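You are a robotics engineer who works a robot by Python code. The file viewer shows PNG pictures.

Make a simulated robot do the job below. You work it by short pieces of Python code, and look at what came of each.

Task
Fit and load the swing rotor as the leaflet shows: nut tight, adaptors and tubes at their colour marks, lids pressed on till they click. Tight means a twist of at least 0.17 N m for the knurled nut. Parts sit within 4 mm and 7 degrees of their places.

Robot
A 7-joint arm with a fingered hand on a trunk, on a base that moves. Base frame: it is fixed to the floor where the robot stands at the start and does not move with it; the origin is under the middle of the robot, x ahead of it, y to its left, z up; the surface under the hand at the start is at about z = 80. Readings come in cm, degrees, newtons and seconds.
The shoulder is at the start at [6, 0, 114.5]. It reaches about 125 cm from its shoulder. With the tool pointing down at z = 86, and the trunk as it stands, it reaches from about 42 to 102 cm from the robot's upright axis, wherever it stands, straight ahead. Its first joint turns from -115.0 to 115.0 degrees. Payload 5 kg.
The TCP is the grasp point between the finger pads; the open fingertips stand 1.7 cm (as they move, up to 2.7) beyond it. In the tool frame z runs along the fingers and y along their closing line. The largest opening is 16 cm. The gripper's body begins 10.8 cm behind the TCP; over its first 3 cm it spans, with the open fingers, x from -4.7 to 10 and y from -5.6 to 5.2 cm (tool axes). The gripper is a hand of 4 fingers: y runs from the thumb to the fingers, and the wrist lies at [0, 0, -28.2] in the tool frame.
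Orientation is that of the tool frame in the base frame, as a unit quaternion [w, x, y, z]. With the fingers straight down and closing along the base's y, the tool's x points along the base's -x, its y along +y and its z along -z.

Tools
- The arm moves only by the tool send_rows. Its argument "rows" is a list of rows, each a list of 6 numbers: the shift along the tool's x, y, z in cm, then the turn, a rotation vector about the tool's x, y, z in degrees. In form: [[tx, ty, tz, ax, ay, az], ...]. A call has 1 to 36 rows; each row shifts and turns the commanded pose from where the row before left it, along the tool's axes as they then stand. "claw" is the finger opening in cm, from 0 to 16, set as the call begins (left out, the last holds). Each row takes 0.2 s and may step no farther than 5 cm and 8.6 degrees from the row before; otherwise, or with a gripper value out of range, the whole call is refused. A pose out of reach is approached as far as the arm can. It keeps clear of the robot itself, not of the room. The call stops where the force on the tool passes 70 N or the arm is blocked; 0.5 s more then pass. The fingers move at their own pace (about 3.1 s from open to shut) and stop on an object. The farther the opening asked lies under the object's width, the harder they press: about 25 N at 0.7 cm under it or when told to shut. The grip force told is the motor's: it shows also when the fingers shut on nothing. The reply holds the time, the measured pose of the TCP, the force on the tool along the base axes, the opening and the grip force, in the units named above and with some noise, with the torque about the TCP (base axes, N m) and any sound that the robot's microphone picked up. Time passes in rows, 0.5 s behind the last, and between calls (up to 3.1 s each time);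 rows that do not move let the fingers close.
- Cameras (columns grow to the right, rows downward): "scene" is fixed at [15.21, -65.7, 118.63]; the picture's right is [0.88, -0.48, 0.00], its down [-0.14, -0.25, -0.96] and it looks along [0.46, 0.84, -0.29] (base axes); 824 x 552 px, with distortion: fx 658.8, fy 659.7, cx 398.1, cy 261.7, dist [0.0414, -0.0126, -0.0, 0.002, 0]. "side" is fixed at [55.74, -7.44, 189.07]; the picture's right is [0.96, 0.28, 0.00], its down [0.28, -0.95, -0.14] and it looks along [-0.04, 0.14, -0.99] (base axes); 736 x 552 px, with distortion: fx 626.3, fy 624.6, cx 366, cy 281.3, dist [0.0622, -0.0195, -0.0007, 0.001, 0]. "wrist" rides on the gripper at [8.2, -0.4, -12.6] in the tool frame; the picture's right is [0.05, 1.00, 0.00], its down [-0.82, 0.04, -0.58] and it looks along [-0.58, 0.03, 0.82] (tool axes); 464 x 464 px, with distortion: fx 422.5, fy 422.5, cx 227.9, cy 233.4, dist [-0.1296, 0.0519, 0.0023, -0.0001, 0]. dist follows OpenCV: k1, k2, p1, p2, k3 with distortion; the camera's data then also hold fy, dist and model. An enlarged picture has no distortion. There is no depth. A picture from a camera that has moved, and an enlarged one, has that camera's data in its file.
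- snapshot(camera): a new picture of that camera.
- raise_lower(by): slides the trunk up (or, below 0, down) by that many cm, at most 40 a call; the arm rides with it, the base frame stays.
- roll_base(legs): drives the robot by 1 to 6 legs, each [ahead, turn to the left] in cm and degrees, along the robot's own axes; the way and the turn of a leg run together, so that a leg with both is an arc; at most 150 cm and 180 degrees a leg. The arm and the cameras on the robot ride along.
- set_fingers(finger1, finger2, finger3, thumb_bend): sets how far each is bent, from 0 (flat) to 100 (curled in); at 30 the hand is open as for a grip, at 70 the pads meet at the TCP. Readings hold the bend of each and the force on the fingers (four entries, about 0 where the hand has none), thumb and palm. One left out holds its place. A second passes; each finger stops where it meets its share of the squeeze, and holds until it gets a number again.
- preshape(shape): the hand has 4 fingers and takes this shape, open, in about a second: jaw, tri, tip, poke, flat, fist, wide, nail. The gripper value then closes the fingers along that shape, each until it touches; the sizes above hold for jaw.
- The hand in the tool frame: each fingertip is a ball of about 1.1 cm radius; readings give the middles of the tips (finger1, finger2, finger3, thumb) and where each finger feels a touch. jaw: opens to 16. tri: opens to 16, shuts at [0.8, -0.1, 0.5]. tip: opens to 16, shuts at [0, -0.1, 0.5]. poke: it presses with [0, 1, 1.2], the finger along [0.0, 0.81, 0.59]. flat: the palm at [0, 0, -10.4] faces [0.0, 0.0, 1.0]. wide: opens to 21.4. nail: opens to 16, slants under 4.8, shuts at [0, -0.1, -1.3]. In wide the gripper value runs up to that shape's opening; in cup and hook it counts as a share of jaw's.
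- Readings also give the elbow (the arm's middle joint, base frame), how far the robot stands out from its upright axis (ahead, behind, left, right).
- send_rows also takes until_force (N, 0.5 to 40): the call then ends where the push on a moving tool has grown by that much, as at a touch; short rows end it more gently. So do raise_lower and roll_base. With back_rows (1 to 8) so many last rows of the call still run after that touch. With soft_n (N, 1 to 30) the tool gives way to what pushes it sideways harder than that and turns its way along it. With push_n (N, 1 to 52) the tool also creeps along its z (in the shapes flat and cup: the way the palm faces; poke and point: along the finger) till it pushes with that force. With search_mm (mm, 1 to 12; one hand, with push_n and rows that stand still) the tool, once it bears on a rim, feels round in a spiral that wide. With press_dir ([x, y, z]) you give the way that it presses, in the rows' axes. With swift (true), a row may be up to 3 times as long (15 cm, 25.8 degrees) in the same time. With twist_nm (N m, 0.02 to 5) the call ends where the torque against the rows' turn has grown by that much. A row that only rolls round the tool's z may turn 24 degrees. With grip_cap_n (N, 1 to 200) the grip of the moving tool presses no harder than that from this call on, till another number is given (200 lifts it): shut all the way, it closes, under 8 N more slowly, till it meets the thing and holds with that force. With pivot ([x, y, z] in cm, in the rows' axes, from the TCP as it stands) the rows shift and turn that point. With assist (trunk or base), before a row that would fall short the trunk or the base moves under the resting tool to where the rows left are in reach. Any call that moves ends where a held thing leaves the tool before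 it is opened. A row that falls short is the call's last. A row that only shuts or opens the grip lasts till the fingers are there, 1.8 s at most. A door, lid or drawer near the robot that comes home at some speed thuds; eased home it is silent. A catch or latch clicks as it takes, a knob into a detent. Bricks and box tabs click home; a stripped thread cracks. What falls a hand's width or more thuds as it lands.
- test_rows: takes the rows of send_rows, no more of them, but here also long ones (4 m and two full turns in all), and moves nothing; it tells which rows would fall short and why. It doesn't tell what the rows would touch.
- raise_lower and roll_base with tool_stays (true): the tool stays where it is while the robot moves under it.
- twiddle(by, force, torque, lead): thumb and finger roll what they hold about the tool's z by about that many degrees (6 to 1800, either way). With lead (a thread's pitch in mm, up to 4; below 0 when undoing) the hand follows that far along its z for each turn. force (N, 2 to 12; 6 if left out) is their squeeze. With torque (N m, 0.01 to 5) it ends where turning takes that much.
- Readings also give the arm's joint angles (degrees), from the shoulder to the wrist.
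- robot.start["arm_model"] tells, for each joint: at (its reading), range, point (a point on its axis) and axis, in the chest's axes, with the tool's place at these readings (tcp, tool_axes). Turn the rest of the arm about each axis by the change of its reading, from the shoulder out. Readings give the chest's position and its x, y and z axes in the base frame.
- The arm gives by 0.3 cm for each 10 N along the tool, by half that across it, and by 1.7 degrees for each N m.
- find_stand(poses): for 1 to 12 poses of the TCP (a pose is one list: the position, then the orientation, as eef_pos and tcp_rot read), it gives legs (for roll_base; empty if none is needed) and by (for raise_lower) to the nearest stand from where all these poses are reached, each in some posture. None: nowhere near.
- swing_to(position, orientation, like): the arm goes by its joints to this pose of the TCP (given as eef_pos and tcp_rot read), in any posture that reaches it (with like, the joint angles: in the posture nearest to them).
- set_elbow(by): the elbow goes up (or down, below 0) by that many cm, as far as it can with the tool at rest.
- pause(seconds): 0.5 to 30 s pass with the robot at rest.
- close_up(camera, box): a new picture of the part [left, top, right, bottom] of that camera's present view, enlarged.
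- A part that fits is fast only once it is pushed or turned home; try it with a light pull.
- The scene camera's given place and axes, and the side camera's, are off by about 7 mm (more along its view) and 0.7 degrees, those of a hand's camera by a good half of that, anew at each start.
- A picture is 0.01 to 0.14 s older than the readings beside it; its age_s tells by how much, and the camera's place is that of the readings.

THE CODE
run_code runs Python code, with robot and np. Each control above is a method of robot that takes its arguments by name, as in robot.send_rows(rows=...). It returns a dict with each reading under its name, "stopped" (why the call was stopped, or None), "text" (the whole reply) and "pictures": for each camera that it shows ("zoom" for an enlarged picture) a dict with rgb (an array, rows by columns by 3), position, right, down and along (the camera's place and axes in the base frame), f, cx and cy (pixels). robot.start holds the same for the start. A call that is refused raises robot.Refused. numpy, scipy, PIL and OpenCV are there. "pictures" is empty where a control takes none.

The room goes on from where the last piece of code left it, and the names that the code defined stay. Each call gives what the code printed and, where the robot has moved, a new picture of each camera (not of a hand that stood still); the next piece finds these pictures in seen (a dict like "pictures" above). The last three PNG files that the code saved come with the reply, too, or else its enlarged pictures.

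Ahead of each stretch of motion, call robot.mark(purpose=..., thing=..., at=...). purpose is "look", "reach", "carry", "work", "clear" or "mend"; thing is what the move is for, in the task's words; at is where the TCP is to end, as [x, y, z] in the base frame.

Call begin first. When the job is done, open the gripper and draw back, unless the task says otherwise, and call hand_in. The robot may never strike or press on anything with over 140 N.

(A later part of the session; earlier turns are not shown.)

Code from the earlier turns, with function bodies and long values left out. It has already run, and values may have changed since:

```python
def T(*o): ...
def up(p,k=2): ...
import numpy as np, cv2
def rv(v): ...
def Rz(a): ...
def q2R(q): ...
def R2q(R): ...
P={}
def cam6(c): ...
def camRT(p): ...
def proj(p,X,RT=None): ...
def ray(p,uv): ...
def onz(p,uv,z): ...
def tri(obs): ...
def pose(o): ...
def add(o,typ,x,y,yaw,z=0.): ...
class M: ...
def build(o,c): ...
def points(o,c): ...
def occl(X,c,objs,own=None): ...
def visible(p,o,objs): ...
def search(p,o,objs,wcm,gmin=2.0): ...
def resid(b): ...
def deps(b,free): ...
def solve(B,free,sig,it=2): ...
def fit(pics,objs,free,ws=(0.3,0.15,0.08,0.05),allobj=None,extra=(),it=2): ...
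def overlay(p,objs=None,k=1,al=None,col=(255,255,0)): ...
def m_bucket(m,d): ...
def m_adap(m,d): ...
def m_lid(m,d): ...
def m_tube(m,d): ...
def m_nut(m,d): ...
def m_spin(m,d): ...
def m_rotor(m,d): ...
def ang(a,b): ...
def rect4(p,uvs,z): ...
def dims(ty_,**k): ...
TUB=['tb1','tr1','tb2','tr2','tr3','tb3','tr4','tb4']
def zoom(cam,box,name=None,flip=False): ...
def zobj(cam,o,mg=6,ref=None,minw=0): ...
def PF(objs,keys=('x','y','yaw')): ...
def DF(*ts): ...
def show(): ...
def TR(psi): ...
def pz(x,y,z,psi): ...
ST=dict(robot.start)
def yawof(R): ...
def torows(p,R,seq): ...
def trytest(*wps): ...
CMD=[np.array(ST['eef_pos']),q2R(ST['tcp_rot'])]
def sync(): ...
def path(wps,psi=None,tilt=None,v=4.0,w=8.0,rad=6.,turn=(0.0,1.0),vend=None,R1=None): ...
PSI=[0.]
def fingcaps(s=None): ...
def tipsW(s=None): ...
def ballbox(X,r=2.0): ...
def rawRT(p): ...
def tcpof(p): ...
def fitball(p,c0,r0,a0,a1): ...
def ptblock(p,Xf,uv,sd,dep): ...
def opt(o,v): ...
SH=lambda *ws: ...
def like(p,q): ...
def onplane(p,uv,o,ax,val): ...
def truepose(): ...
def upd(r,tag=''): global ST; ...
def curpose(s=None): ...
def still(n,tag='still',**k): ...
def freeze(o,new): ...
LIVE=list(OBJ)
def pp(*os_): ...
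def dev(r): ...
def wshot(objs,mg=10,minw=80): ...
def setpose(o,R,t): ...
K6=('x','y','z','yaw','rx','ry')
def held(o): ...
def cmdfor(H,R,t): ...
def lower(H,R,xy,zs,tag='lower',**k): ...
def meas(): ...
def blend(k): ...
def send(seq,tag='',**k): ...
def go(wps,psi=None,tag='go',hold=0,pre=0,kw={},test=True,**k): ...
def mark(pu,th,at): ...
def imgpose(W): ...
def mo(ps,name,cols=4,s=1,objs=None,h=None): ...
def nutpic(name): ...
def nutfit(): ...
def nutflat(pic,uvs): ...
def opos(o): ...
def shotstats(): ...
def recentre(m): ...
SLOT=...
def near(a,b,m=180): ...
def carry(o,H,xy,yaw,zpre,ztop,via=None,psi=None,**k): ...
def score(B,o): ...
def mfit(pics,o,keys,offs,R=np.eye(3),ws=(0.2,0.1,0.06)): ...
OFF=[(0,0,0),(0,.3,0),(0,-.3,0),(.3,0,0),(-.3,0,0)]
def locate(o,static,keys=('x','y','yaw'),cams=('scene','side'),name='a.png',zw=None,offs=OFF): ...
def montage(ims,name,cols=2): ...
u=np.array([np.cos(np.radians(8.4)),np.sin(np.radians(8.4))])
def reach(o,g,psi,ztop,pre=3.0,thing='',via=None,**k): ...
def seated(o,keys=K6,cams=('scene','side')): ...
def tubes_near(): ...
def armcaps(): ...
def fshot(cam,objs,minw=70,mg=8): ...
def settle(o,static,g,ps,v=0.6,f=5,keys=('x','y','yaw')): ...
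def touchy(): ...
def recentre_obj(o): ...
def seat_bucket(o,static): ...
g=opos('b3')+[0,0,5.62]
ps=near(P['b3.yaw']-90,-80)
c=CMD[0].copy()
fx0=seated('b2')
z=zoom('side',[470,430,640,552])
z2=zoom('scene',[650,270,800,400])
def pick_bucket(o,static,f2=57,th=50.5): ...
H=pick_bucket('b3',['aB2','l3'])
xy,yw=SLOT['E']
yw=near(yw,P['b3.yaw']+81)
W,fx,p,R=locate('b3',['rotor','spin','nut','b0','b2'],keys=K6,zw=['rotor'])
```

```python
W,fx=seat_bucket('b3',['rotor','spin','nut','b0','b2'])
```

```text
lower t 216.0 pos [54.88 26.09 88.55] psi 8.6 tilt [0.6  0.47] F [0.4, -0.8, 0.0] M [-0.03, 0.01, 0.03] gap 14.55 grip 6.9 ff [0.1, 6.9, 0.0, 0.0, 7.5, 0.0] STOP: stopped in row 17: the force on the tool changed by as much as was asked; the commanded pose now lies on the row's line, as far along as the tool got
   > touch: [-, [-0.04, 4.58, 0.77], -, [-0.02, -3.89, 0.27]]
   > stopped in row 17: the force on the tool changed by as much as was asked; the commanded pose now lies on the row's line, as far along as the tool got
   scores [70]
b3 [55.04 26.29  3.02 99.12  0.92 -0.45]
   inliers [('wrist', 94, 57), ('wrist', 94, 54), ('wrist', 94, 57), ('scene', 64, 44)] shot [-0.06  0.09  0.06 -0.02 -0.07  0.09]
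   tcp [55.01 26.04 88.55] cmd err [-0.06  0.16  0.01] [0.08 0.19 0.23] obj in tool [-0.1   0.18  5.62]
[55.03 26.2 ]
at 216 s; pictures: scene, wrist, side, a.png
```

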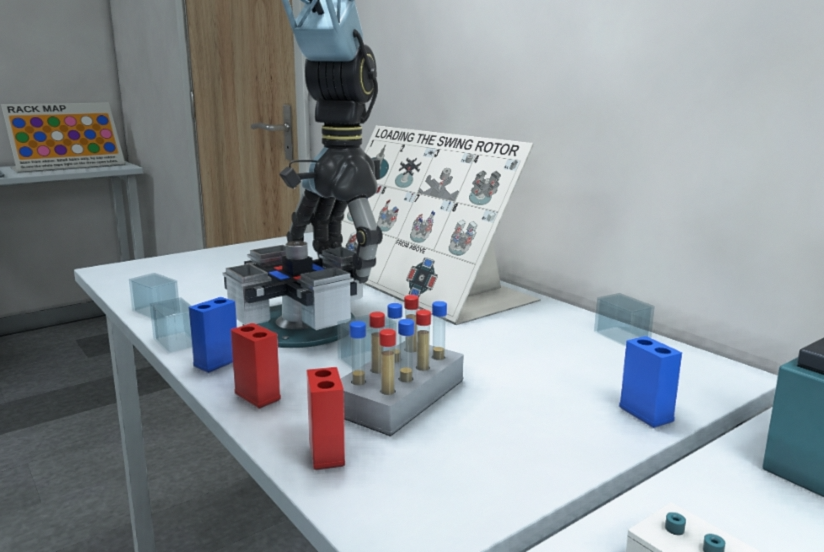

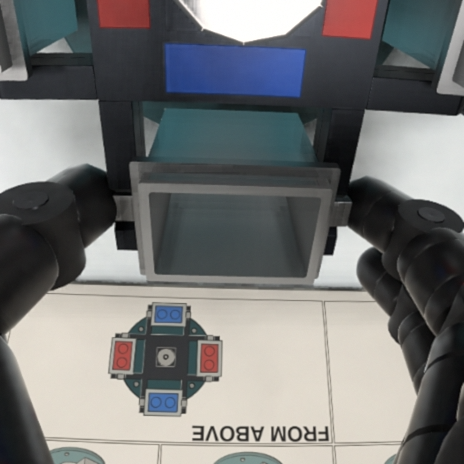

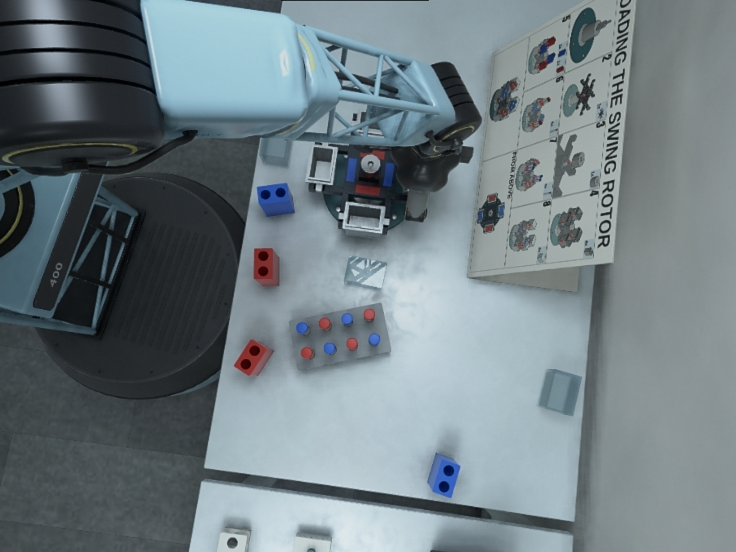

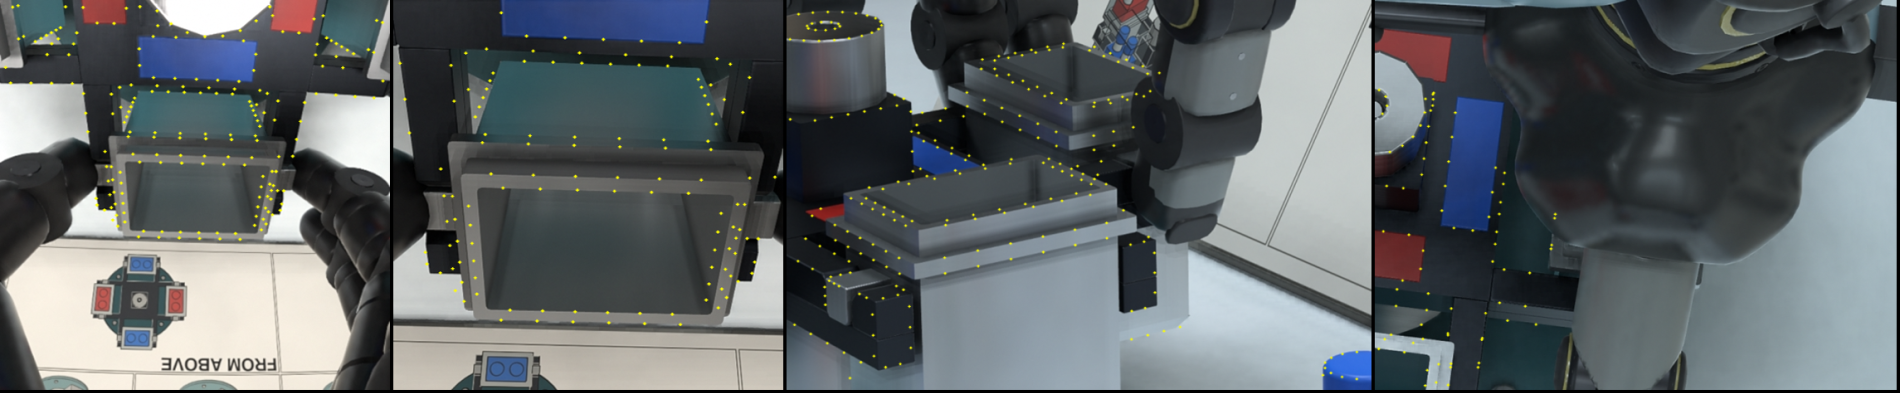

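```python
c=CMD[0].copy();mark('clear','bucket',c+[0,0,8])
upd(robot.set_fingers(finger2=43,thumb_bend=44),'release');print(ST['fingertips'],ST['bend'])
assert ST['finger forces'][1]<0.5 and ST['finger forces'][4]<0.5
# rise clear of the bucket first; the fingers narrow only once the hand is up
g=opos('aB2')+[0,0,8.32];ps=near(P['aB2.yaw'],-90)
mark('reach','blue adaptor',g)
seq,p1=path([(c[0],c[1],97.5),(62,3,97.5),(g[0],g[1],97),g+[0,0,2.4]],ps,v=4.2,rad=5,turn=(0.22,0.88))
print(len(seq),[round(float(s[0][2]),1) for s in seq[:6]])
print(robot.test_rows(rows=torows(CMD[0],CMD[1],seq))['text'])
```

```text
release t 217.0 pos [54.84 26.04 88.51] psi 8.6 tilt [0.65 0.47] F [-0.2, -0.5, -0.4] M [-0.04, -0.02, -0.01] gap 15.88 grip 0.1 ff [0.0, 0.0, 0.1, 0.0, 0.0, 0.1]  
   > mean force: [0.14, -0.51, 0.15]
[[2.97, 10.75, -0.19], [0.08, 6.51, 0.6], [-2.96, 6.73, 0.58], [0.02, -6.28, 0.38]] [16.0, 43.0, 42.0, 42.0]
20 [89.6, 92.7, 96.5, 97.5, 97.5, 97.5]
every row is in reach
fingertips at the last pose, as now bent (base frame): [[82.8, -16.3, 90.8], [78.4, -19.1, 90.1], [78.5, -22.1, 90.1], [65.6, -18.6, 90.3]]
at 217 s; pictures: scene, wrist, side
```

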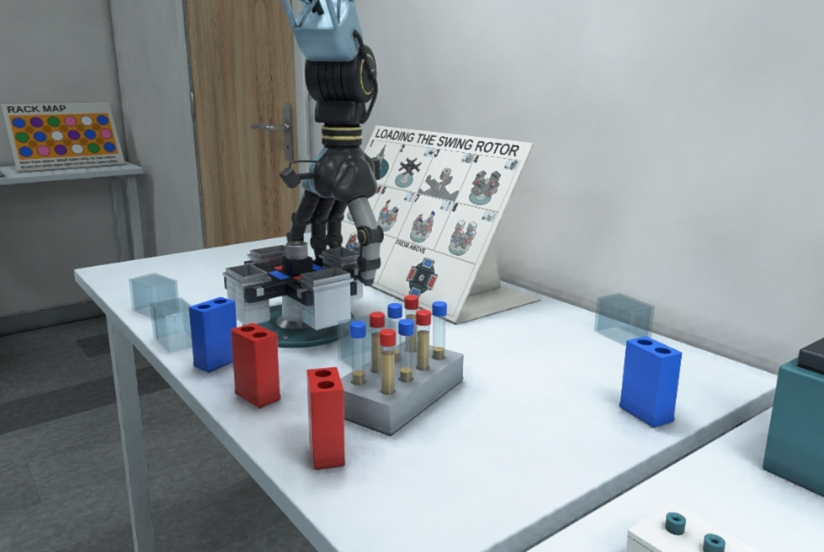

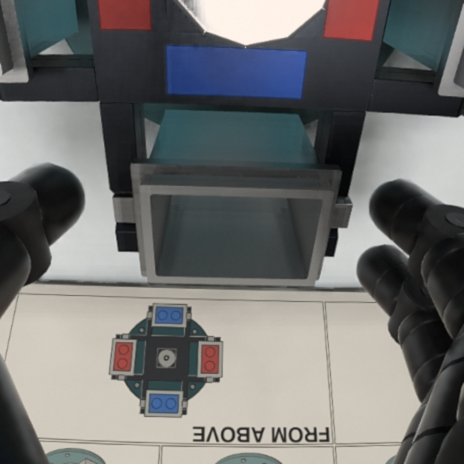

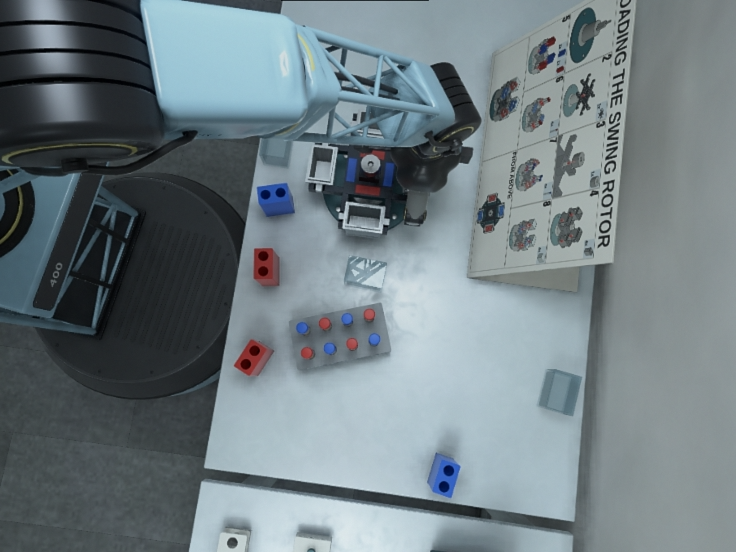

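```python
def rise(h,thing,**k):
    c=CMD[0].copy();mark('clear',thing,c+[0,0,h])
    return go([c+[0,0,h]],None,R1=CMD[1],v=3,tag='rise',test=False,**k)
rise(4.0,'bucket')
c=CMD[0].copy();mark('reach','blue adaptor',g)
go([(c[0],c[1],97),(62,3,97),(g[0],g[1],96),g+[0,0,2.4]],ps,v=4.2,rad=5,turn=(0.14,0.88),hold=1,kw=dict(claw=4.8));print(ST['fingertips'])
setpose('b3',Rz(98.3),np.array([55.0,26.35,P['table']+3.0]))
fx0=[]
for o in('b3','b2','b1','b0'):
    f=fshot('scene',[o])+fshot('side',[o]);mfit(f,o,K6,[(0,0,0),(0,.15,0),(0,-.15,0)] if o=='b3' else OFF[:1]);pp(o);fx0.append(f[1])
print(SLOT)
W,fx,p,R=locate('aB2',['l3']);CMD[0],CMD[1]=p,R
mo(fx0,'b.png',4,h=360)
```

```text
rise[4] t 218.2 pos [54.87 26.05 92.46] psi 8.6 tilt [0.7  0.41] F [0.2, -0.9, 0.5] M [-0.02, 0.02, 0.01] gap 15.76 grip 0.0 ff [0.0, 0.1, 0.0, 0.0, 0.0, 0.1]  
    err [-0.12 -0.   -0.05] [ 0.02 -0.05  0.12]
go[20] t 222.5 pos [ 71.77 -18.86  90.61] psi -92.1 tilt [-0.04 -0.08] F [0.5, -0.6, -0.1] M [0.04, 0.01, -0.03] gap 4.73 grip 0.1 ff [0.0, 0.0, 0.0, 0.0, 0.1, 0.0]  
    err [-0.15  0.01 -0.01] [-0.06 -0.08  0.1 ]
[[2.99, 3.55, 0.7], [0.01, 3.38, 0.66], [-3.02, 3.46, 0.58], [-0.05, -3.67, 0.32]]
   scores [163, 163, 120]
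b3 [54.98 26.41  3.   98.68 -0.03 -0.14]
   scores [159]
b2 [48.34 17.19  3.    8.76  0.25 -0.02]
   scores [170]
b1 [ 39.16  23.81   3.   -81.42  -0.01  -0.01]
   scores [144]
b0 [45.84 32.94  3.    8.61  0.02  0.  ]
{'S': (array([48.28, 17.13]), np.float64(8.332418711674222)), 'E': (array([55.03, 26.2 ]), np.float64(98.33241871167422)), 'N': (array([45.96, 32.96]), np.float64(188.33241871167422)), 'W': (array([39.2 , 23.89]), np.float64(278.3324187116742))}
   scores [78, 76, 44, 43, 42]
aB2 [ 71.96 -18.85   0.    87.78   0.     0.  ]
   inliers [('wrist', 68, 65), ('wrist', 68, 66), ('scene', 50, 45)] shot [ 0.07  0.05 -0.03  0.01  0.02 -0.  ]
   tcp [ 71.85 -18.88  90.66] cmd err [-0.07 -0.03  0.02] [-0.   -0.06  0.09] obj in tool [ 0.04  0.1  10.74]
at 223 s; pictures: scene, wrist, side, a.png, b.png
```

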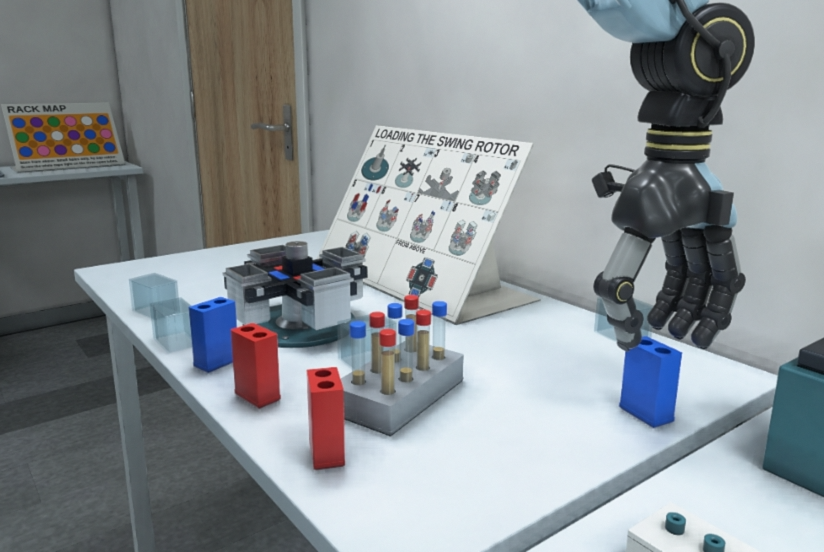

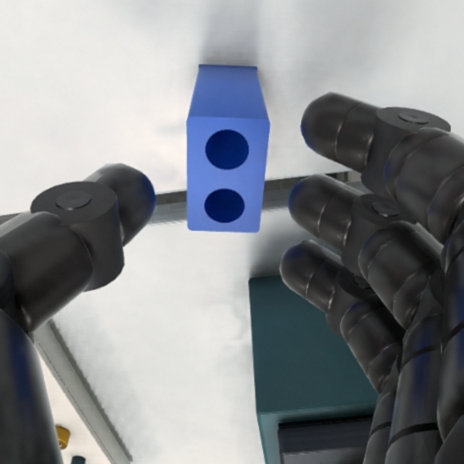

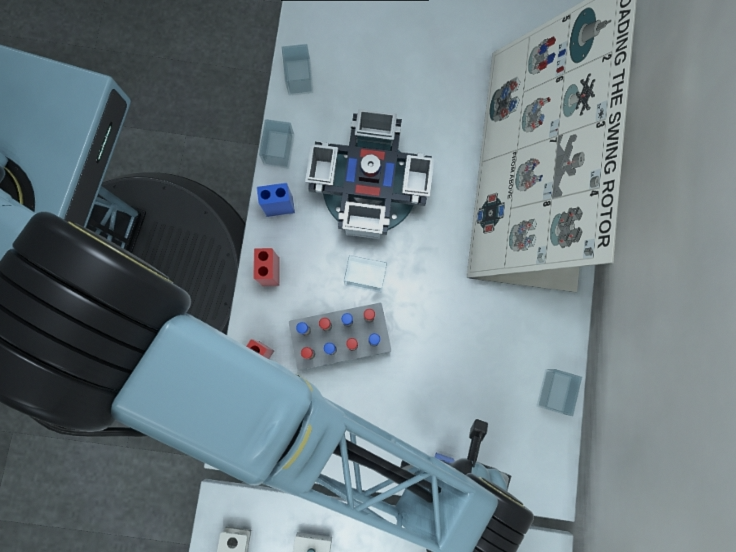

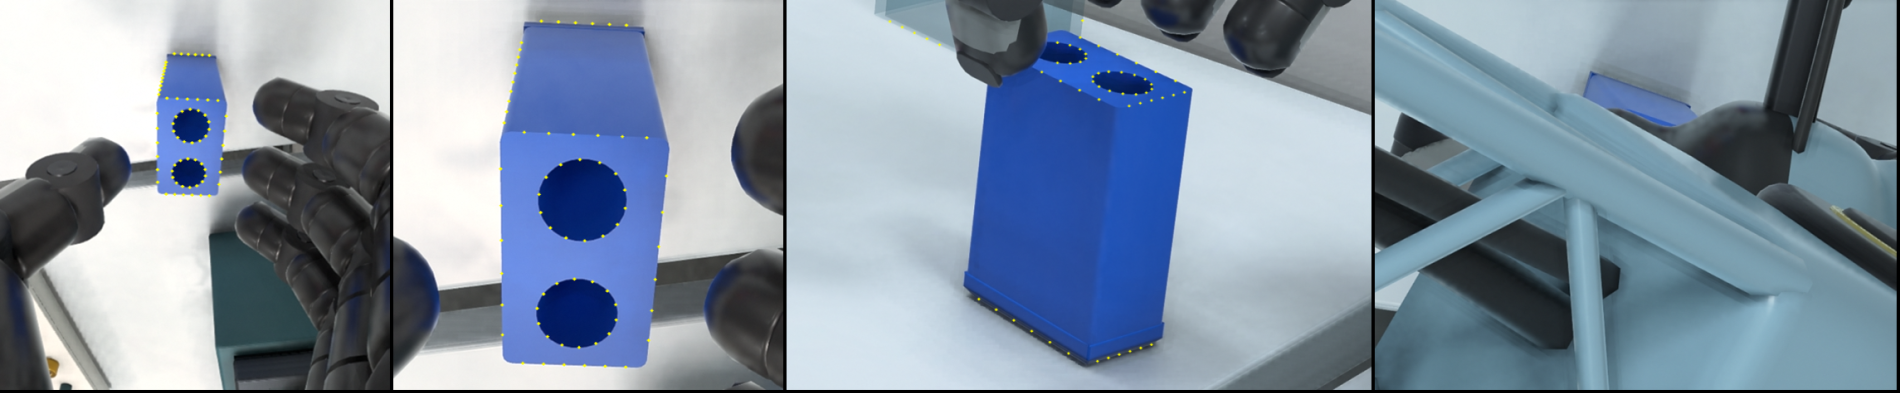

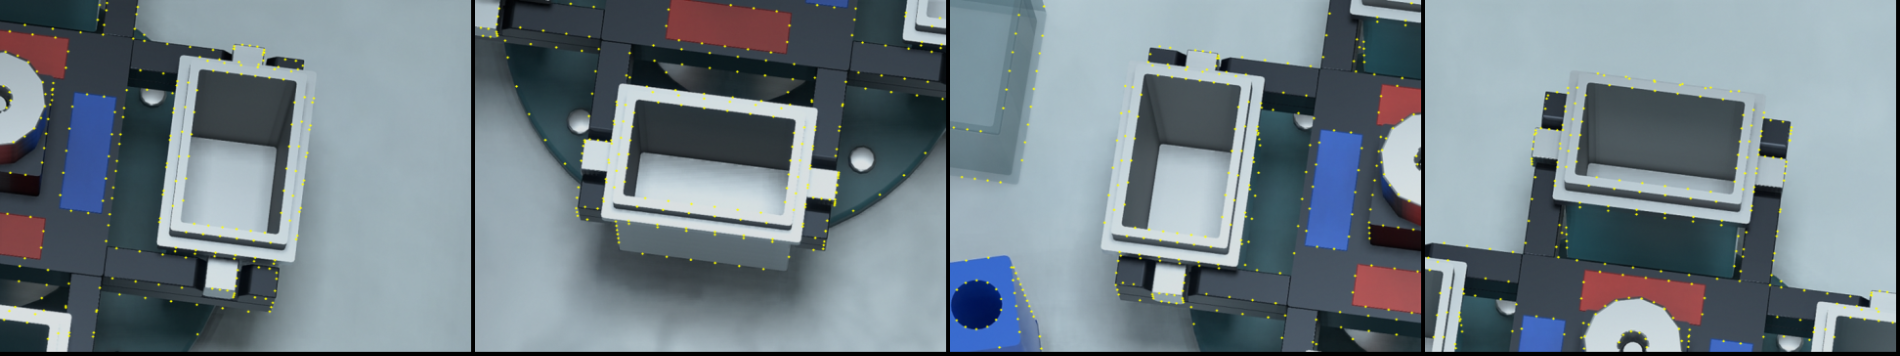

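```python
f=fshot('scene',['rotor'])+fshot('side',['rotor']);fit(f,['rotor'],PF(['rotor'],K6),ws=(0.12,0.06));pp('rotor')
def pick_adap(o,static,cap=13,claw=2.3):
    g=opos(o)+[0,0,8.3];ps=near(P[o+'.yaw'],PSI[0])
    settle(o,static,g,ps)
    still(1,'close',claw=claw,grip_cap_n=cap);print(ST['fingertips'],ST['bend'])
    W,fx,p,R=locate(o,static,cams=('scene',),keys=K6,offs=OFF[:3]);CMD[0],CMD[1]=p,R
    return held(o)
H=pick_adap('aB2',['l3'])
```

```text
rotor [ 47.12  25.05   6.82 -81.31   0.04   0.01]
go[7] t 224.4 pos [ 71.93 -18.89  88.38] psi -92.1 tilt [ 0.04 -0.07] F [0.5, 0.2, -0.2] M [0.0, 0.02, 0.03] gap 4.73 grip 0.1 ff [0.0, 0.1, 0.0, 0.0, 0.0, 0.1]  
    err [ 0.02 -0.05  0.16] [-0.02 -0.07  0.1 ]
   scores [87]
aB2 [ 71.97 -18.85   0.    87.74   0.     0.  ]
   inliers [('wrist', 68, 66), ('wrist', 68, 67), ('scene', 57, 48)] shot [ 0.04 -0.04  0.01  0.03  0.01 -0.  ]
   tcp [ 71.97 -18.86  88.35] cmd err [0.   0.01 0.07] [ 0.08 -0.05  0.05] obj in tool [-0.01 -0.01  8.43]
close t 225.8 pos [ 72.01 -18.85  88.28] psi -92.1 tilt [-0.05 -0.23] F [0.4, -0.2, -0.1] M [0.0, -0.06, 0.02] gap 2.81 grip 12.6 ff [2.8, 4.6, 2.6, 0.0, 9.9, 0.0]  
   > mean force: [-0.02, -0.24, -0.19]
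   > touch: [[2.45, 1.53, 0.64], [0.0, 1.51, 0.64], [-2.46, 1.59, 0.59], [0.01, -1.49, 0.36]]
    err [ 0.1  0.  -0.1] [-0.13 -0.08  0.04]
[[3.03, 2.28, 0.63], [0.0, 2.43, 0.64], [-2.92, 2.31, 0.58], [-0.01, -2.42, 0.42]] [64.0, 63.0, 64.0, 63.0]
   scores [93, 76, 28]
aB2 [ 71.84 -18.86   0.05  88.03  -0.06   1.61]
   inliers [('wrist', 62, 60), ('wrist', 62, 61), ('scene', 45, 40)] shot [-0.   -0.    0.01  0.01 -0.   -0.  ]
   tcp [ 72.01 -18.85  88.26] cmd err [-0.01  0.   -0.05] [-0.05 -0.12  0.03] obj in tool [-0.01 -0.2   8.3 ]
at 226 s; pictures: scene, wrist, side, a.png
```

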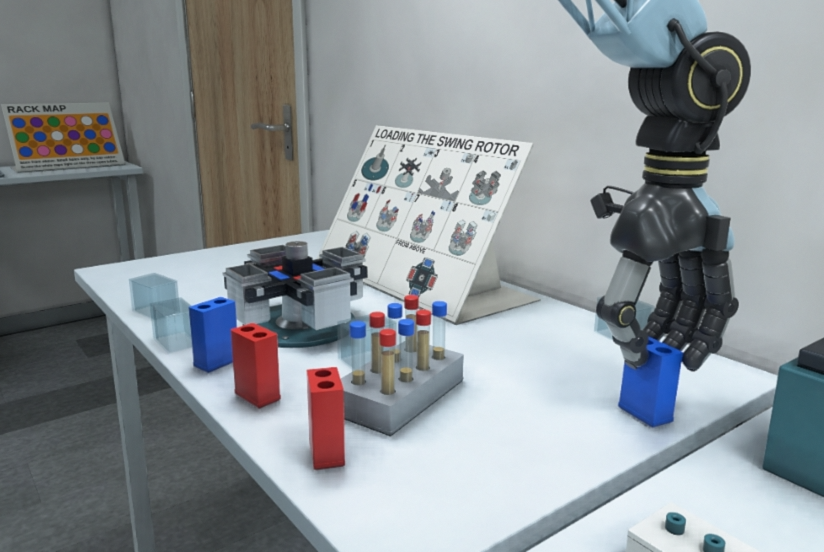

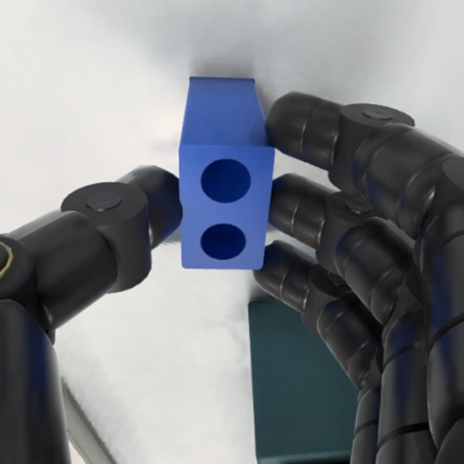

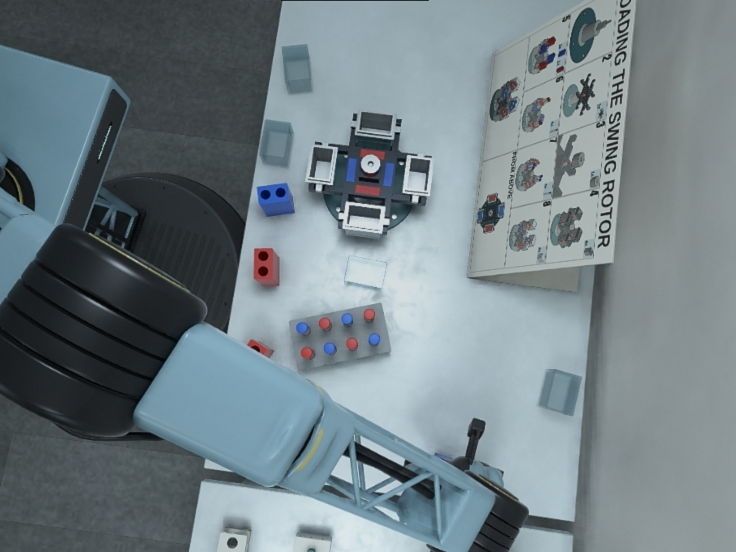

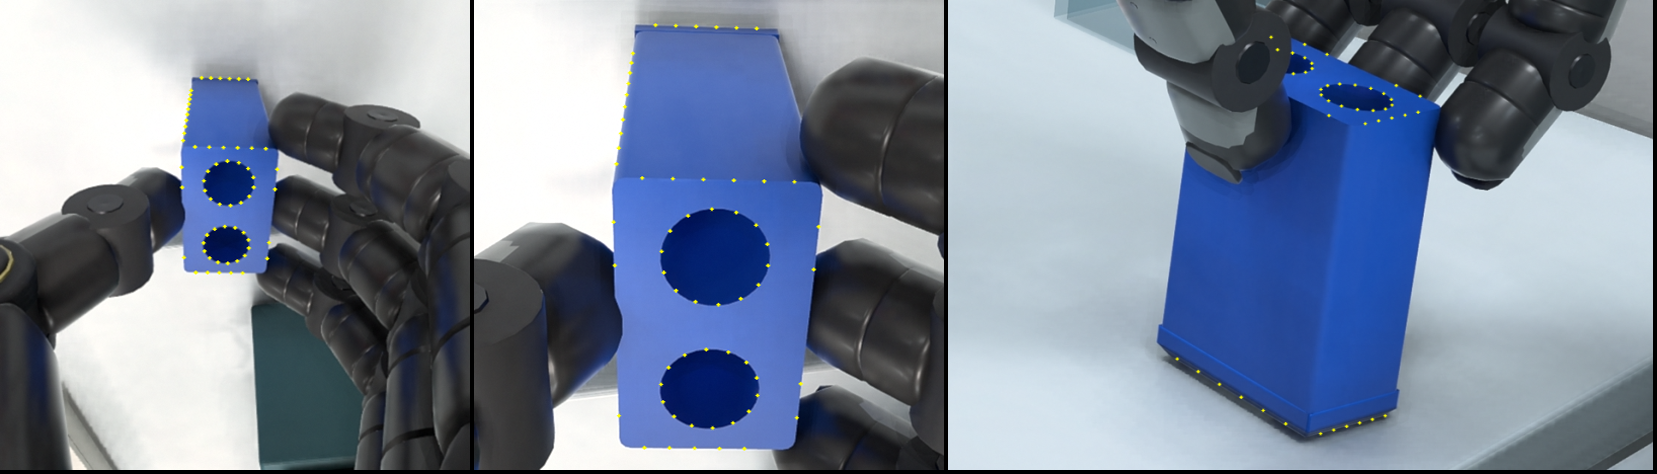

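```python
def bk(b,o,ref): return opos(b)[:2],near(P[b+'.yaw'],ref)
xy,yw=bk('b3','aB2',P['aB2.yaw'])
mark('carry','blue adaptor',[xy[0],xy[1],91.6])
carry('aB2',H,xy,yw,10.9,13,turn=(0.2,0.88),rad=5,v=3.8,w=6)
print(ST['fingertips'])
W,fx,p,R=locate('aB2',['rotor','spin','nut','b0','b2','b3'],keys=K6,zw=['b3']);print(xy,yw,ST['joint angles']);CMD[0],CMD[1]=p,R
```

```text
go[20] t 230.3 pos [55.04 26.46 99.19] psi -81.9 tilt [ 0.17 -1.43] F [0.6, 0.1, -1.8] M [0.01, 0.0, -0.01] gap 2.82 grip 13.2 ff [3.0, 4.5, 2.4, 0.0, 9.7, 0.1]  
   > touch: [[2.54, 1.51, 0.6], [-0.03, 1.49, 0.64], [-2.53, 1.58, 0.58], [-0.02, -1.54, 0.4]]
    err [0.25 0.09 0.03] [-0.18  0.4  -0.47]
[[2.97, 2.19, 0.51], [0.0, 2.43, 0.64], [-3.06, 2.27, 0.48], [-0.01, -2.42, 0.42]]
   scores [118, 86, 59, 48, 46]
aB2 [55.15 26.59 10.92 98.36  0.27  0.32]
   inliers [('wrist', 60, 59), ('wrist', 60, 60), ('wrist', 29, 29), ('scene', 51, 43), ('side', 30, 24)] shot [ 0.11 -0.08  0.02  0.01  0.03  0.03]
   tcp [55.14 26.54 99.13] cmd err [0.13 0.1  0.  ] [-0.09  0.17 -0.23] obj in tool [ 0.06 -0.2   8.29]
[54.98 26.41] 98.67826543092768 [-21.8, 27.4, 4.1, 107.8, -3.4, 43.5, 19.8]
at 230 s; pictures: scene, wrist, side, a.png
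```

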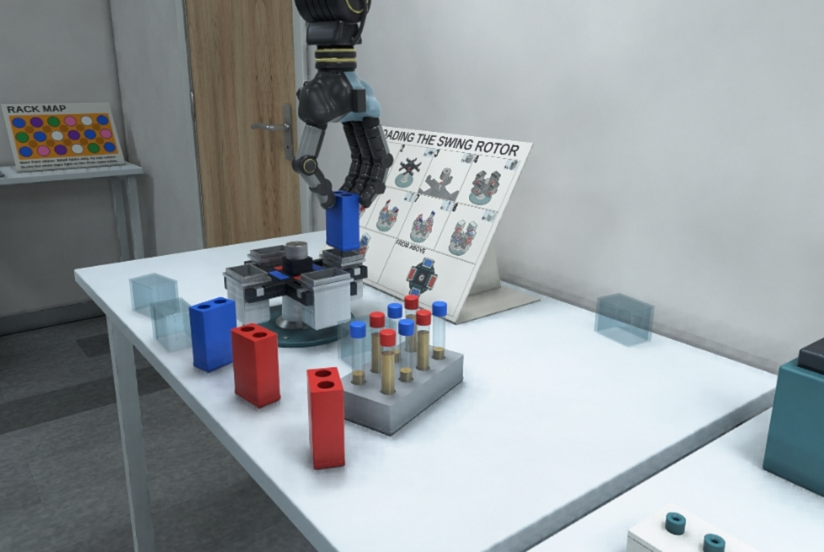

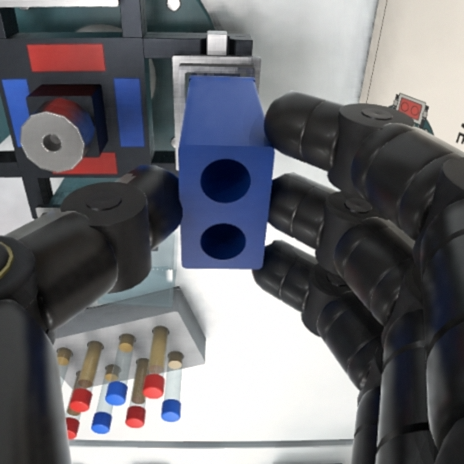

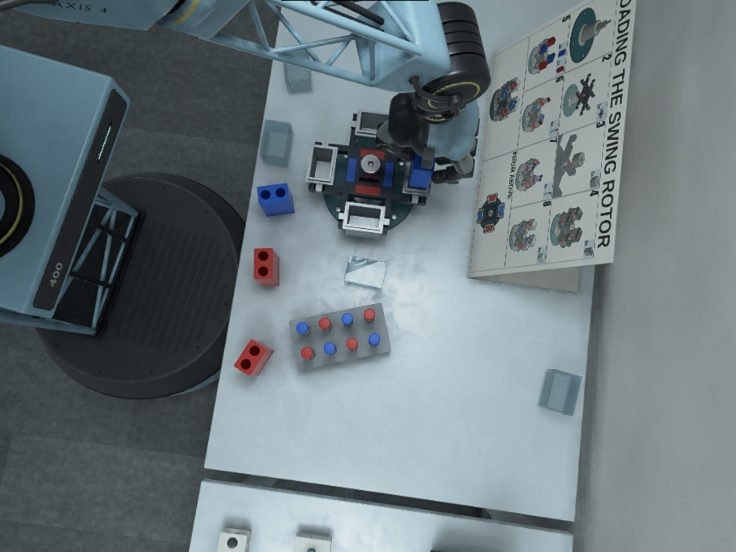

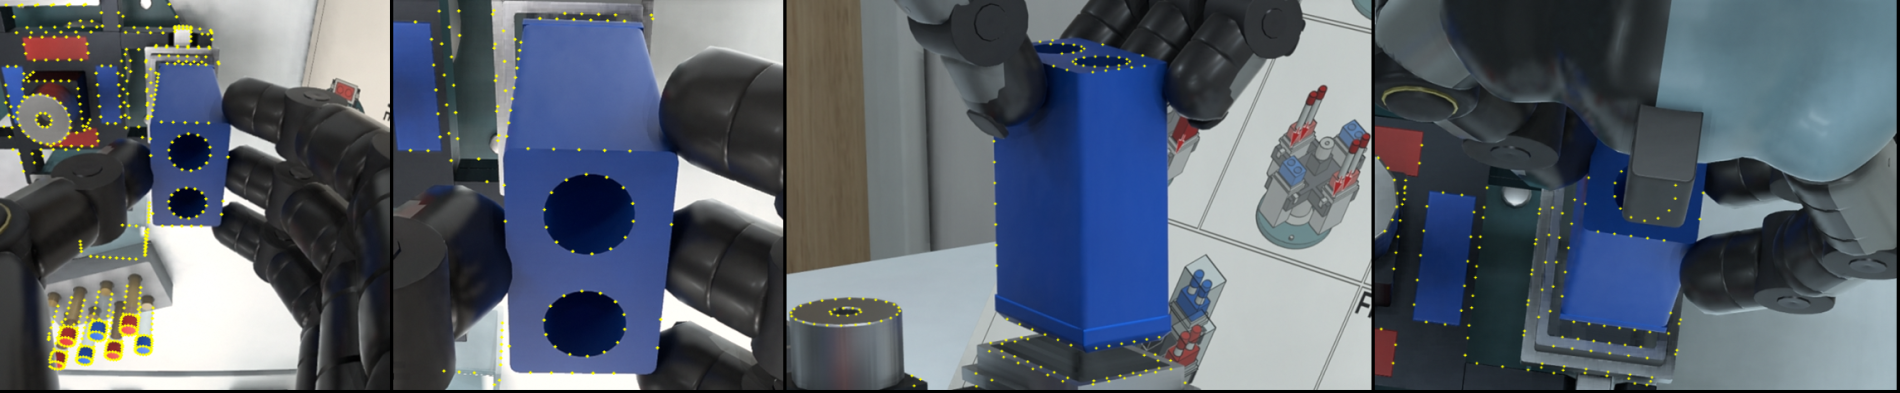

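```python
def seat_adap(o,b,static,z0=10.9):
    H=held(o)
    r=lower(H,Rz(yw),xy,[z0-0.1,10.6,10.35,10.1,9.8]+list(np.arange(9.4,3.7,-0.5))+[3.6,3.4,3.25,3.1],until_force=5)
    setpose(o,CMD[1]@H[0],CMD[0]+CMD[1]@H[1]);pp(o)
    W,fx,p,R=locate(o,static,keys=K6,zw=[b],offs=[(0,0,0),(0,0,0.25),(0,0,-0.25)]);print(xy);CMD[0],CMD[1]=p,R
    return W,fx
W,fx=seat_adap('aB2','b3',['rotor','spin','nut','b0','b2'])
```

```text
lower t 235.2 pos [54.77 26.33 91.56] psi -81.5 tilt [ 0.18 -1.96] F [0.8, 0.5, 1.3] M [0.07, -0.03, -0.03] gap 2.82 grip 12.9 ff [5.2, 5.1, 3.0, 0.0, 11.0, 0.0] STOP: stopped in row 21: the force on the tool changed by as much as was asked; the commanded pose now lies on the row's line, as far along as the tool got
   > touch: [[2.66, 1.71, 1.03], [-0.04, 1.49, 0.65], [-2.53, 1.43, 0.48], [-0.07, -1.57, 0.43]]
   > stopped in row 21: the force on the tool changed by as much as was asked; the commanded pose now lies on the row's line, as far along as the tool got
aB2 [54.98 26.41  3.39 98.68 -0.   -0.  ]
   scores [86, 52, 42]
aB2 [55.03 26.36  3.43 98.88 -0.19 -0.49]
   inliers [('wrist', 47, 42), ('wrist', 47, 46), ('wrist', 41, 38), ('scene', 38, 37), ('side', 16, 11)] shot [ 0.15  0.03 -0.02 -0.02  0.02 -0.02]
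   tcp [54.93 26.35 91.6 ] cmd err [ 0.   -0.04  0.  ] [ 0.23 -0.19  0.11] obj in tool [ 0.01 -0.18  8.26]
[54.98 26.41]
at 235 s; pictures: scene, wrist, side, a.png
```

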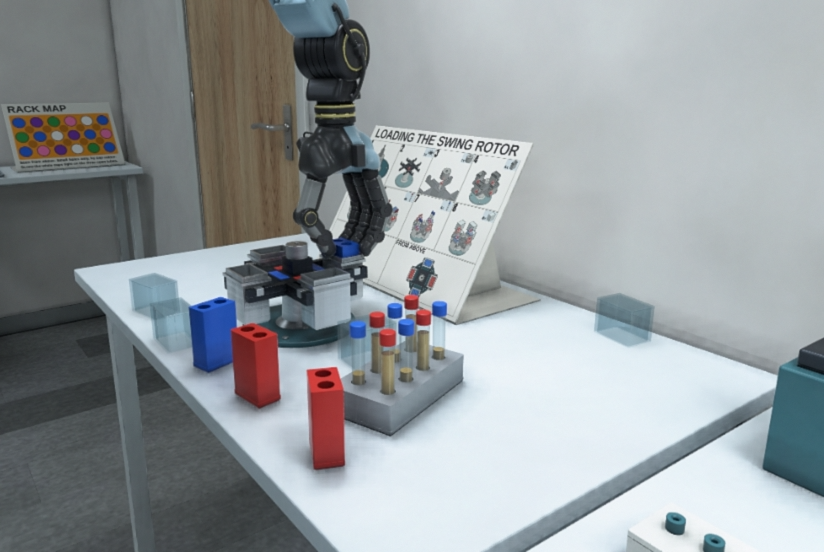

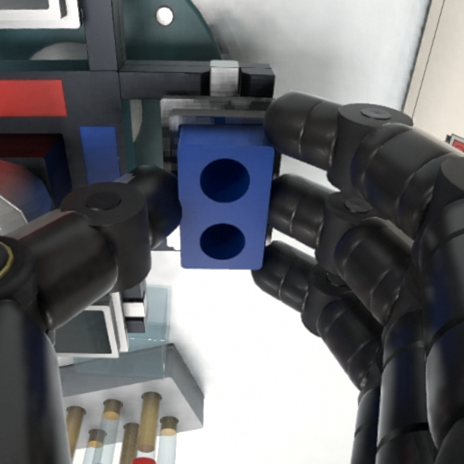

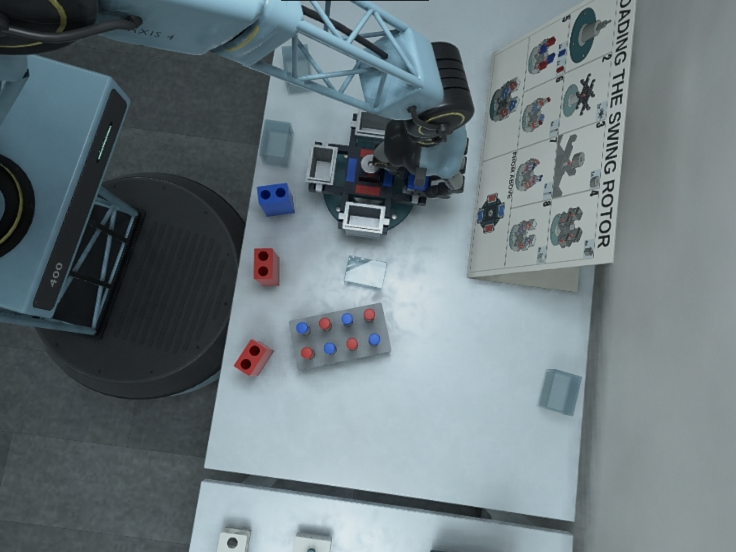

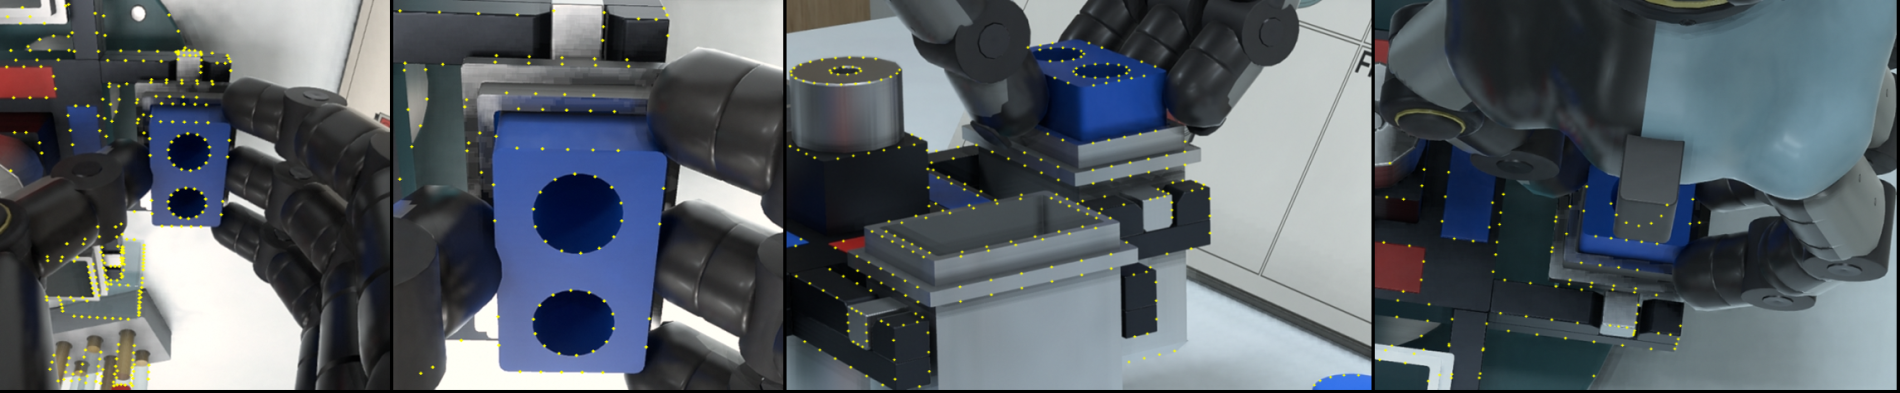

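```python
def release(claw,thing):
    mark('clear',thing,CMD[0]+[0,0,5]);still(1,'open',claw=claw)
    assert max(ST['finger forces'][1],ST['finger forces'][4])<1.5
release(4.2,'blue adaptor')
g=opos('aR2')+[0,0,8.3];ps=near(P['aR2.yaw'],-106)
def tiltR(psi,a=-2.3): return TR(psi)@rv([a,0,0])
reach('aR2',g,ps,97.5,2.4,'red adaptor',v=4.2,R1=tiltR(ps),kw=dict(claw=4.8));print(ST['fingertips'])
f=seated('aB2')+seated('b3')
W,fx,p,R=locate('aR2',['aR1']+TUB);CMD[0],CMD[1]=p,R
mo(f,'b.png',4,h=360)
```

```text
open t 236.4 pos [54.81 26.35 91.59] psi -81.5 tilt [-0.04 -1.93] F [-1.2, 0.9, -0.1] M [0.0, 0.0, -0.01] gap 4.28 grip 0.1 ff [0.0, 0.1, 0.1, 0.0, 0.1, 0.1]  
   > mean force: [0.14, 0.35, 0.59]
    err [-0.07 -0.   -0.04] [-0.16  0.16 -0.03]
go[15] t 239.6 pos [37.3  -9.64 90.67] psi -105.8 tilt [-0.92 -2.27] F [0.0, 0.0, 0.0] M [0.01, 0.01, -0.02] gap 4.84 grip 0.1 ff [0.1, 0.1, 0.1, 0.0, 0.0, 0.1]  
    err [ 0.06 -0.06  0.11] [-0.23 -0.01  0.23]
[[2.95, 3.58, 0.64], [-0.05, 3.34, 0.56], [-2.99, 3.41, 0.64], [0.04, -3.52, 0.36]]
aB2 [54.88 26.    4.07 98.76 -0.87  0.98]
   inliers [('side', 58, 56)]
b3 [54.96 26.32  2.95 98.67 -0.64  0.05]
   inliers [('scene', 9, 9), ('side', 66, 66)]
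   scores [134, 97, 67, 39, 38]
aR2 [37.28 -9.59  0.   74.01  0.    0.  ]
   inliers [('wrist', 68, 62), ('wrist', 68, 63), ('scene', 84, 82)] shot [-0.02  0.04  0.02  0.02 -0.01  0.  ]
   tcp [37.27 -9.67 90.66] cmd err [-0.04 -0.07  0.01] [-0.18 -0.05  0.07] obj in tool [ 0.13 -0.46 10.74]
at 240 s; pictures: scene, wrist, side, a.png, b.png
```

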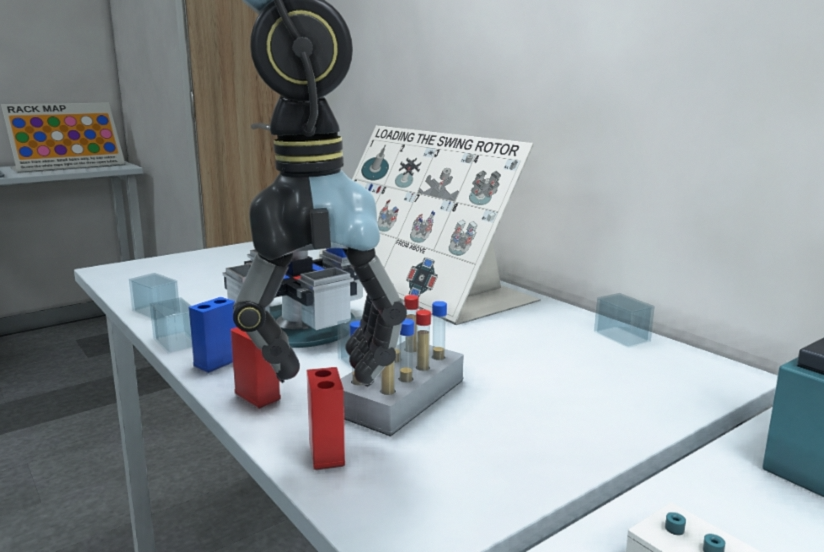

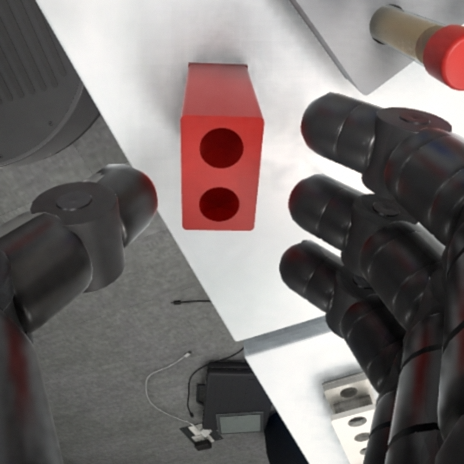

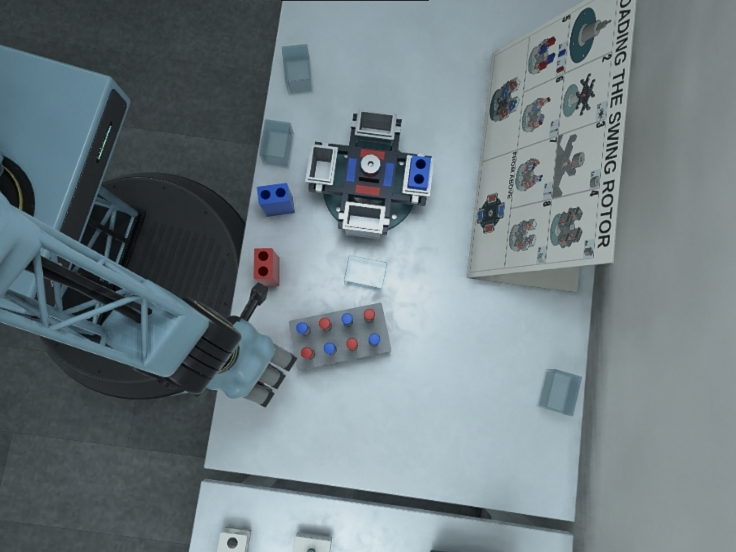

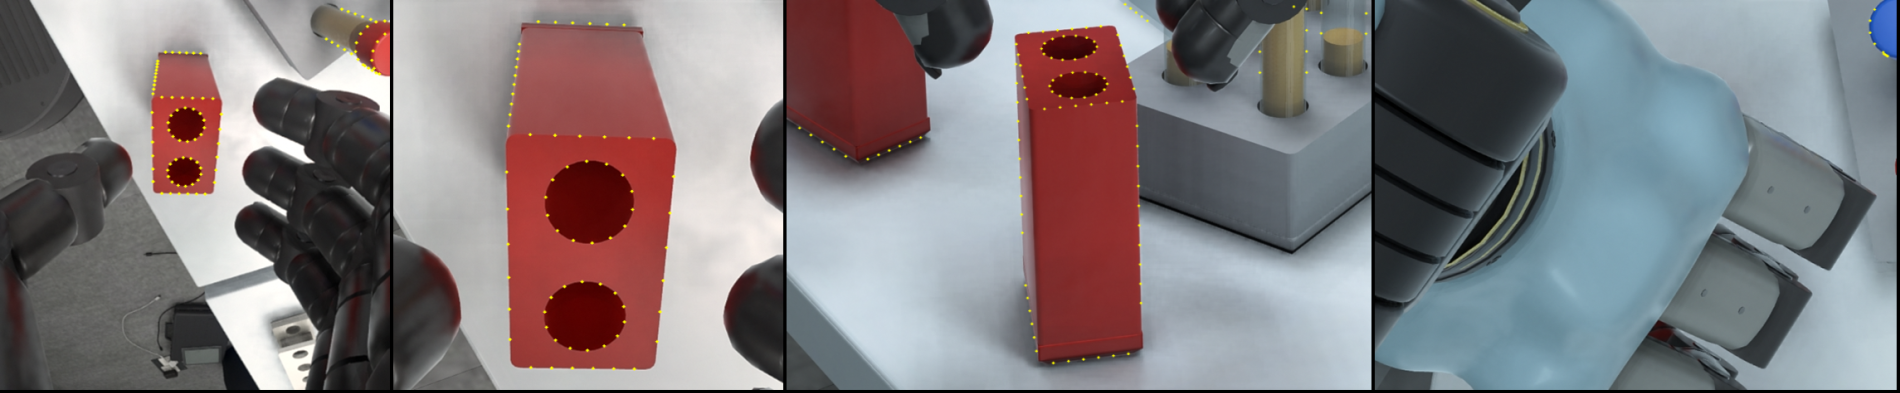

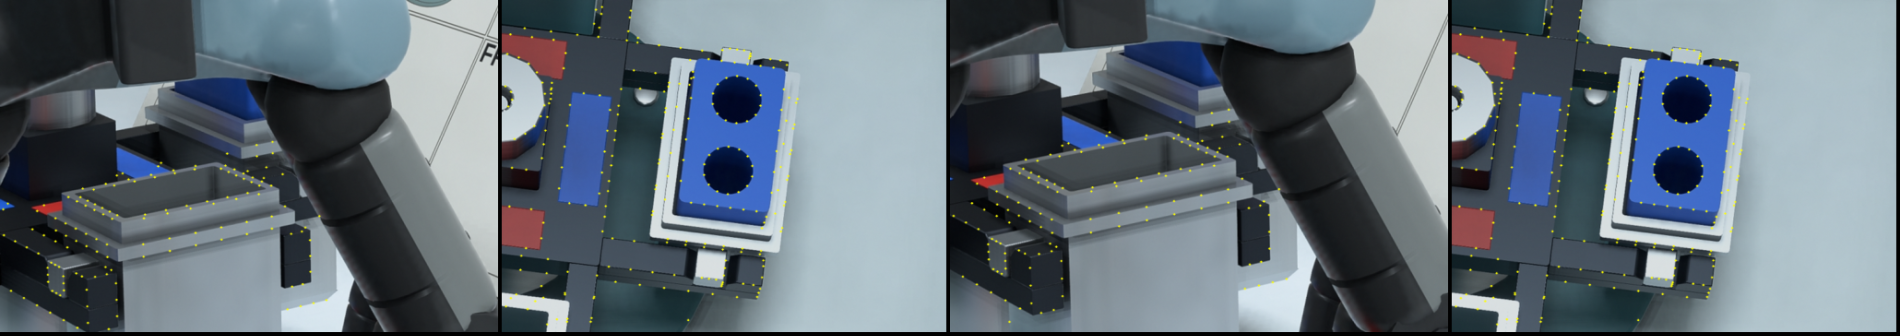

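```python
setpose('aB2',Rz(98.7),np.array([54.98,26.4,P['table']+3.4]));setpose('b3',Rz(98.68),np.array([54.98,26.38,P['table']+3.0]))
for z_ in(93,95,97): X=onz(seen['side']|{'cam':'side'},(296,360),z_);print(CMD[1].T@(X-CMD[0]))
print('tube in tool',TR(-106).T@(opos('tr3')+[0,0,10.56]-(opos('aR2')+[0,0,8.3])))
def settle(o,static,g,ps,v=0.6,f=5,keys=('x','y','yaw'),R1=None,kw={}):
    t0=opos(o).copy();r=go([g],ps,v=v,R1=R1,kw=dict(until_force=f,**kw),test=False)
    W,fx,p,R=locate(o,static,keys=keys,cams=('scene',),offs=OFF[:1],name='a.png');CMD[0],CMD[1]=p,R
    B=[search(W[1],o,LIVE,0.06)];ok=B[0] is not None and (abs(resid(B[0]))<0.04).sum()>0.6*B[0]['nv']
    if r['stopped'] or not ok or np.linalg.norm(opos(o)-t0)>0.25 or np.linalg.norm(p-g)>0.3: raise RuntimeError('check failed')
    return W,fx
def pick_adap(o,static,cap=13,claw=2.3,kw={}):
    g=opos(o)+[0,0,8.33];ps=near(P[o+'.yaw'],PSI[0])
    settle(o,static,g,ps,R1=tiltR(ps),kw=kw)
    still(1,'close',claw=claw,grip_cap_n=cap);print(ST['fingertips'],ST['bend'])
    W,fx,p,R=locate(o,static,cams=('scene',),keys=K6,offs=OFF[:3]);CMD[0],CMD[1]=p,R
    assert ST['finger forces'][4]>6
    return held(o)
```

```text
[ 3.75  6.99 -2.06]
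[ 3.82  7.28 -4.05]
[ 3.89  7.57 -6.04]
tube in tool [ 5.41  7.39 -2.26]
at 240 s; pictures: none, as the robot has not moved
```

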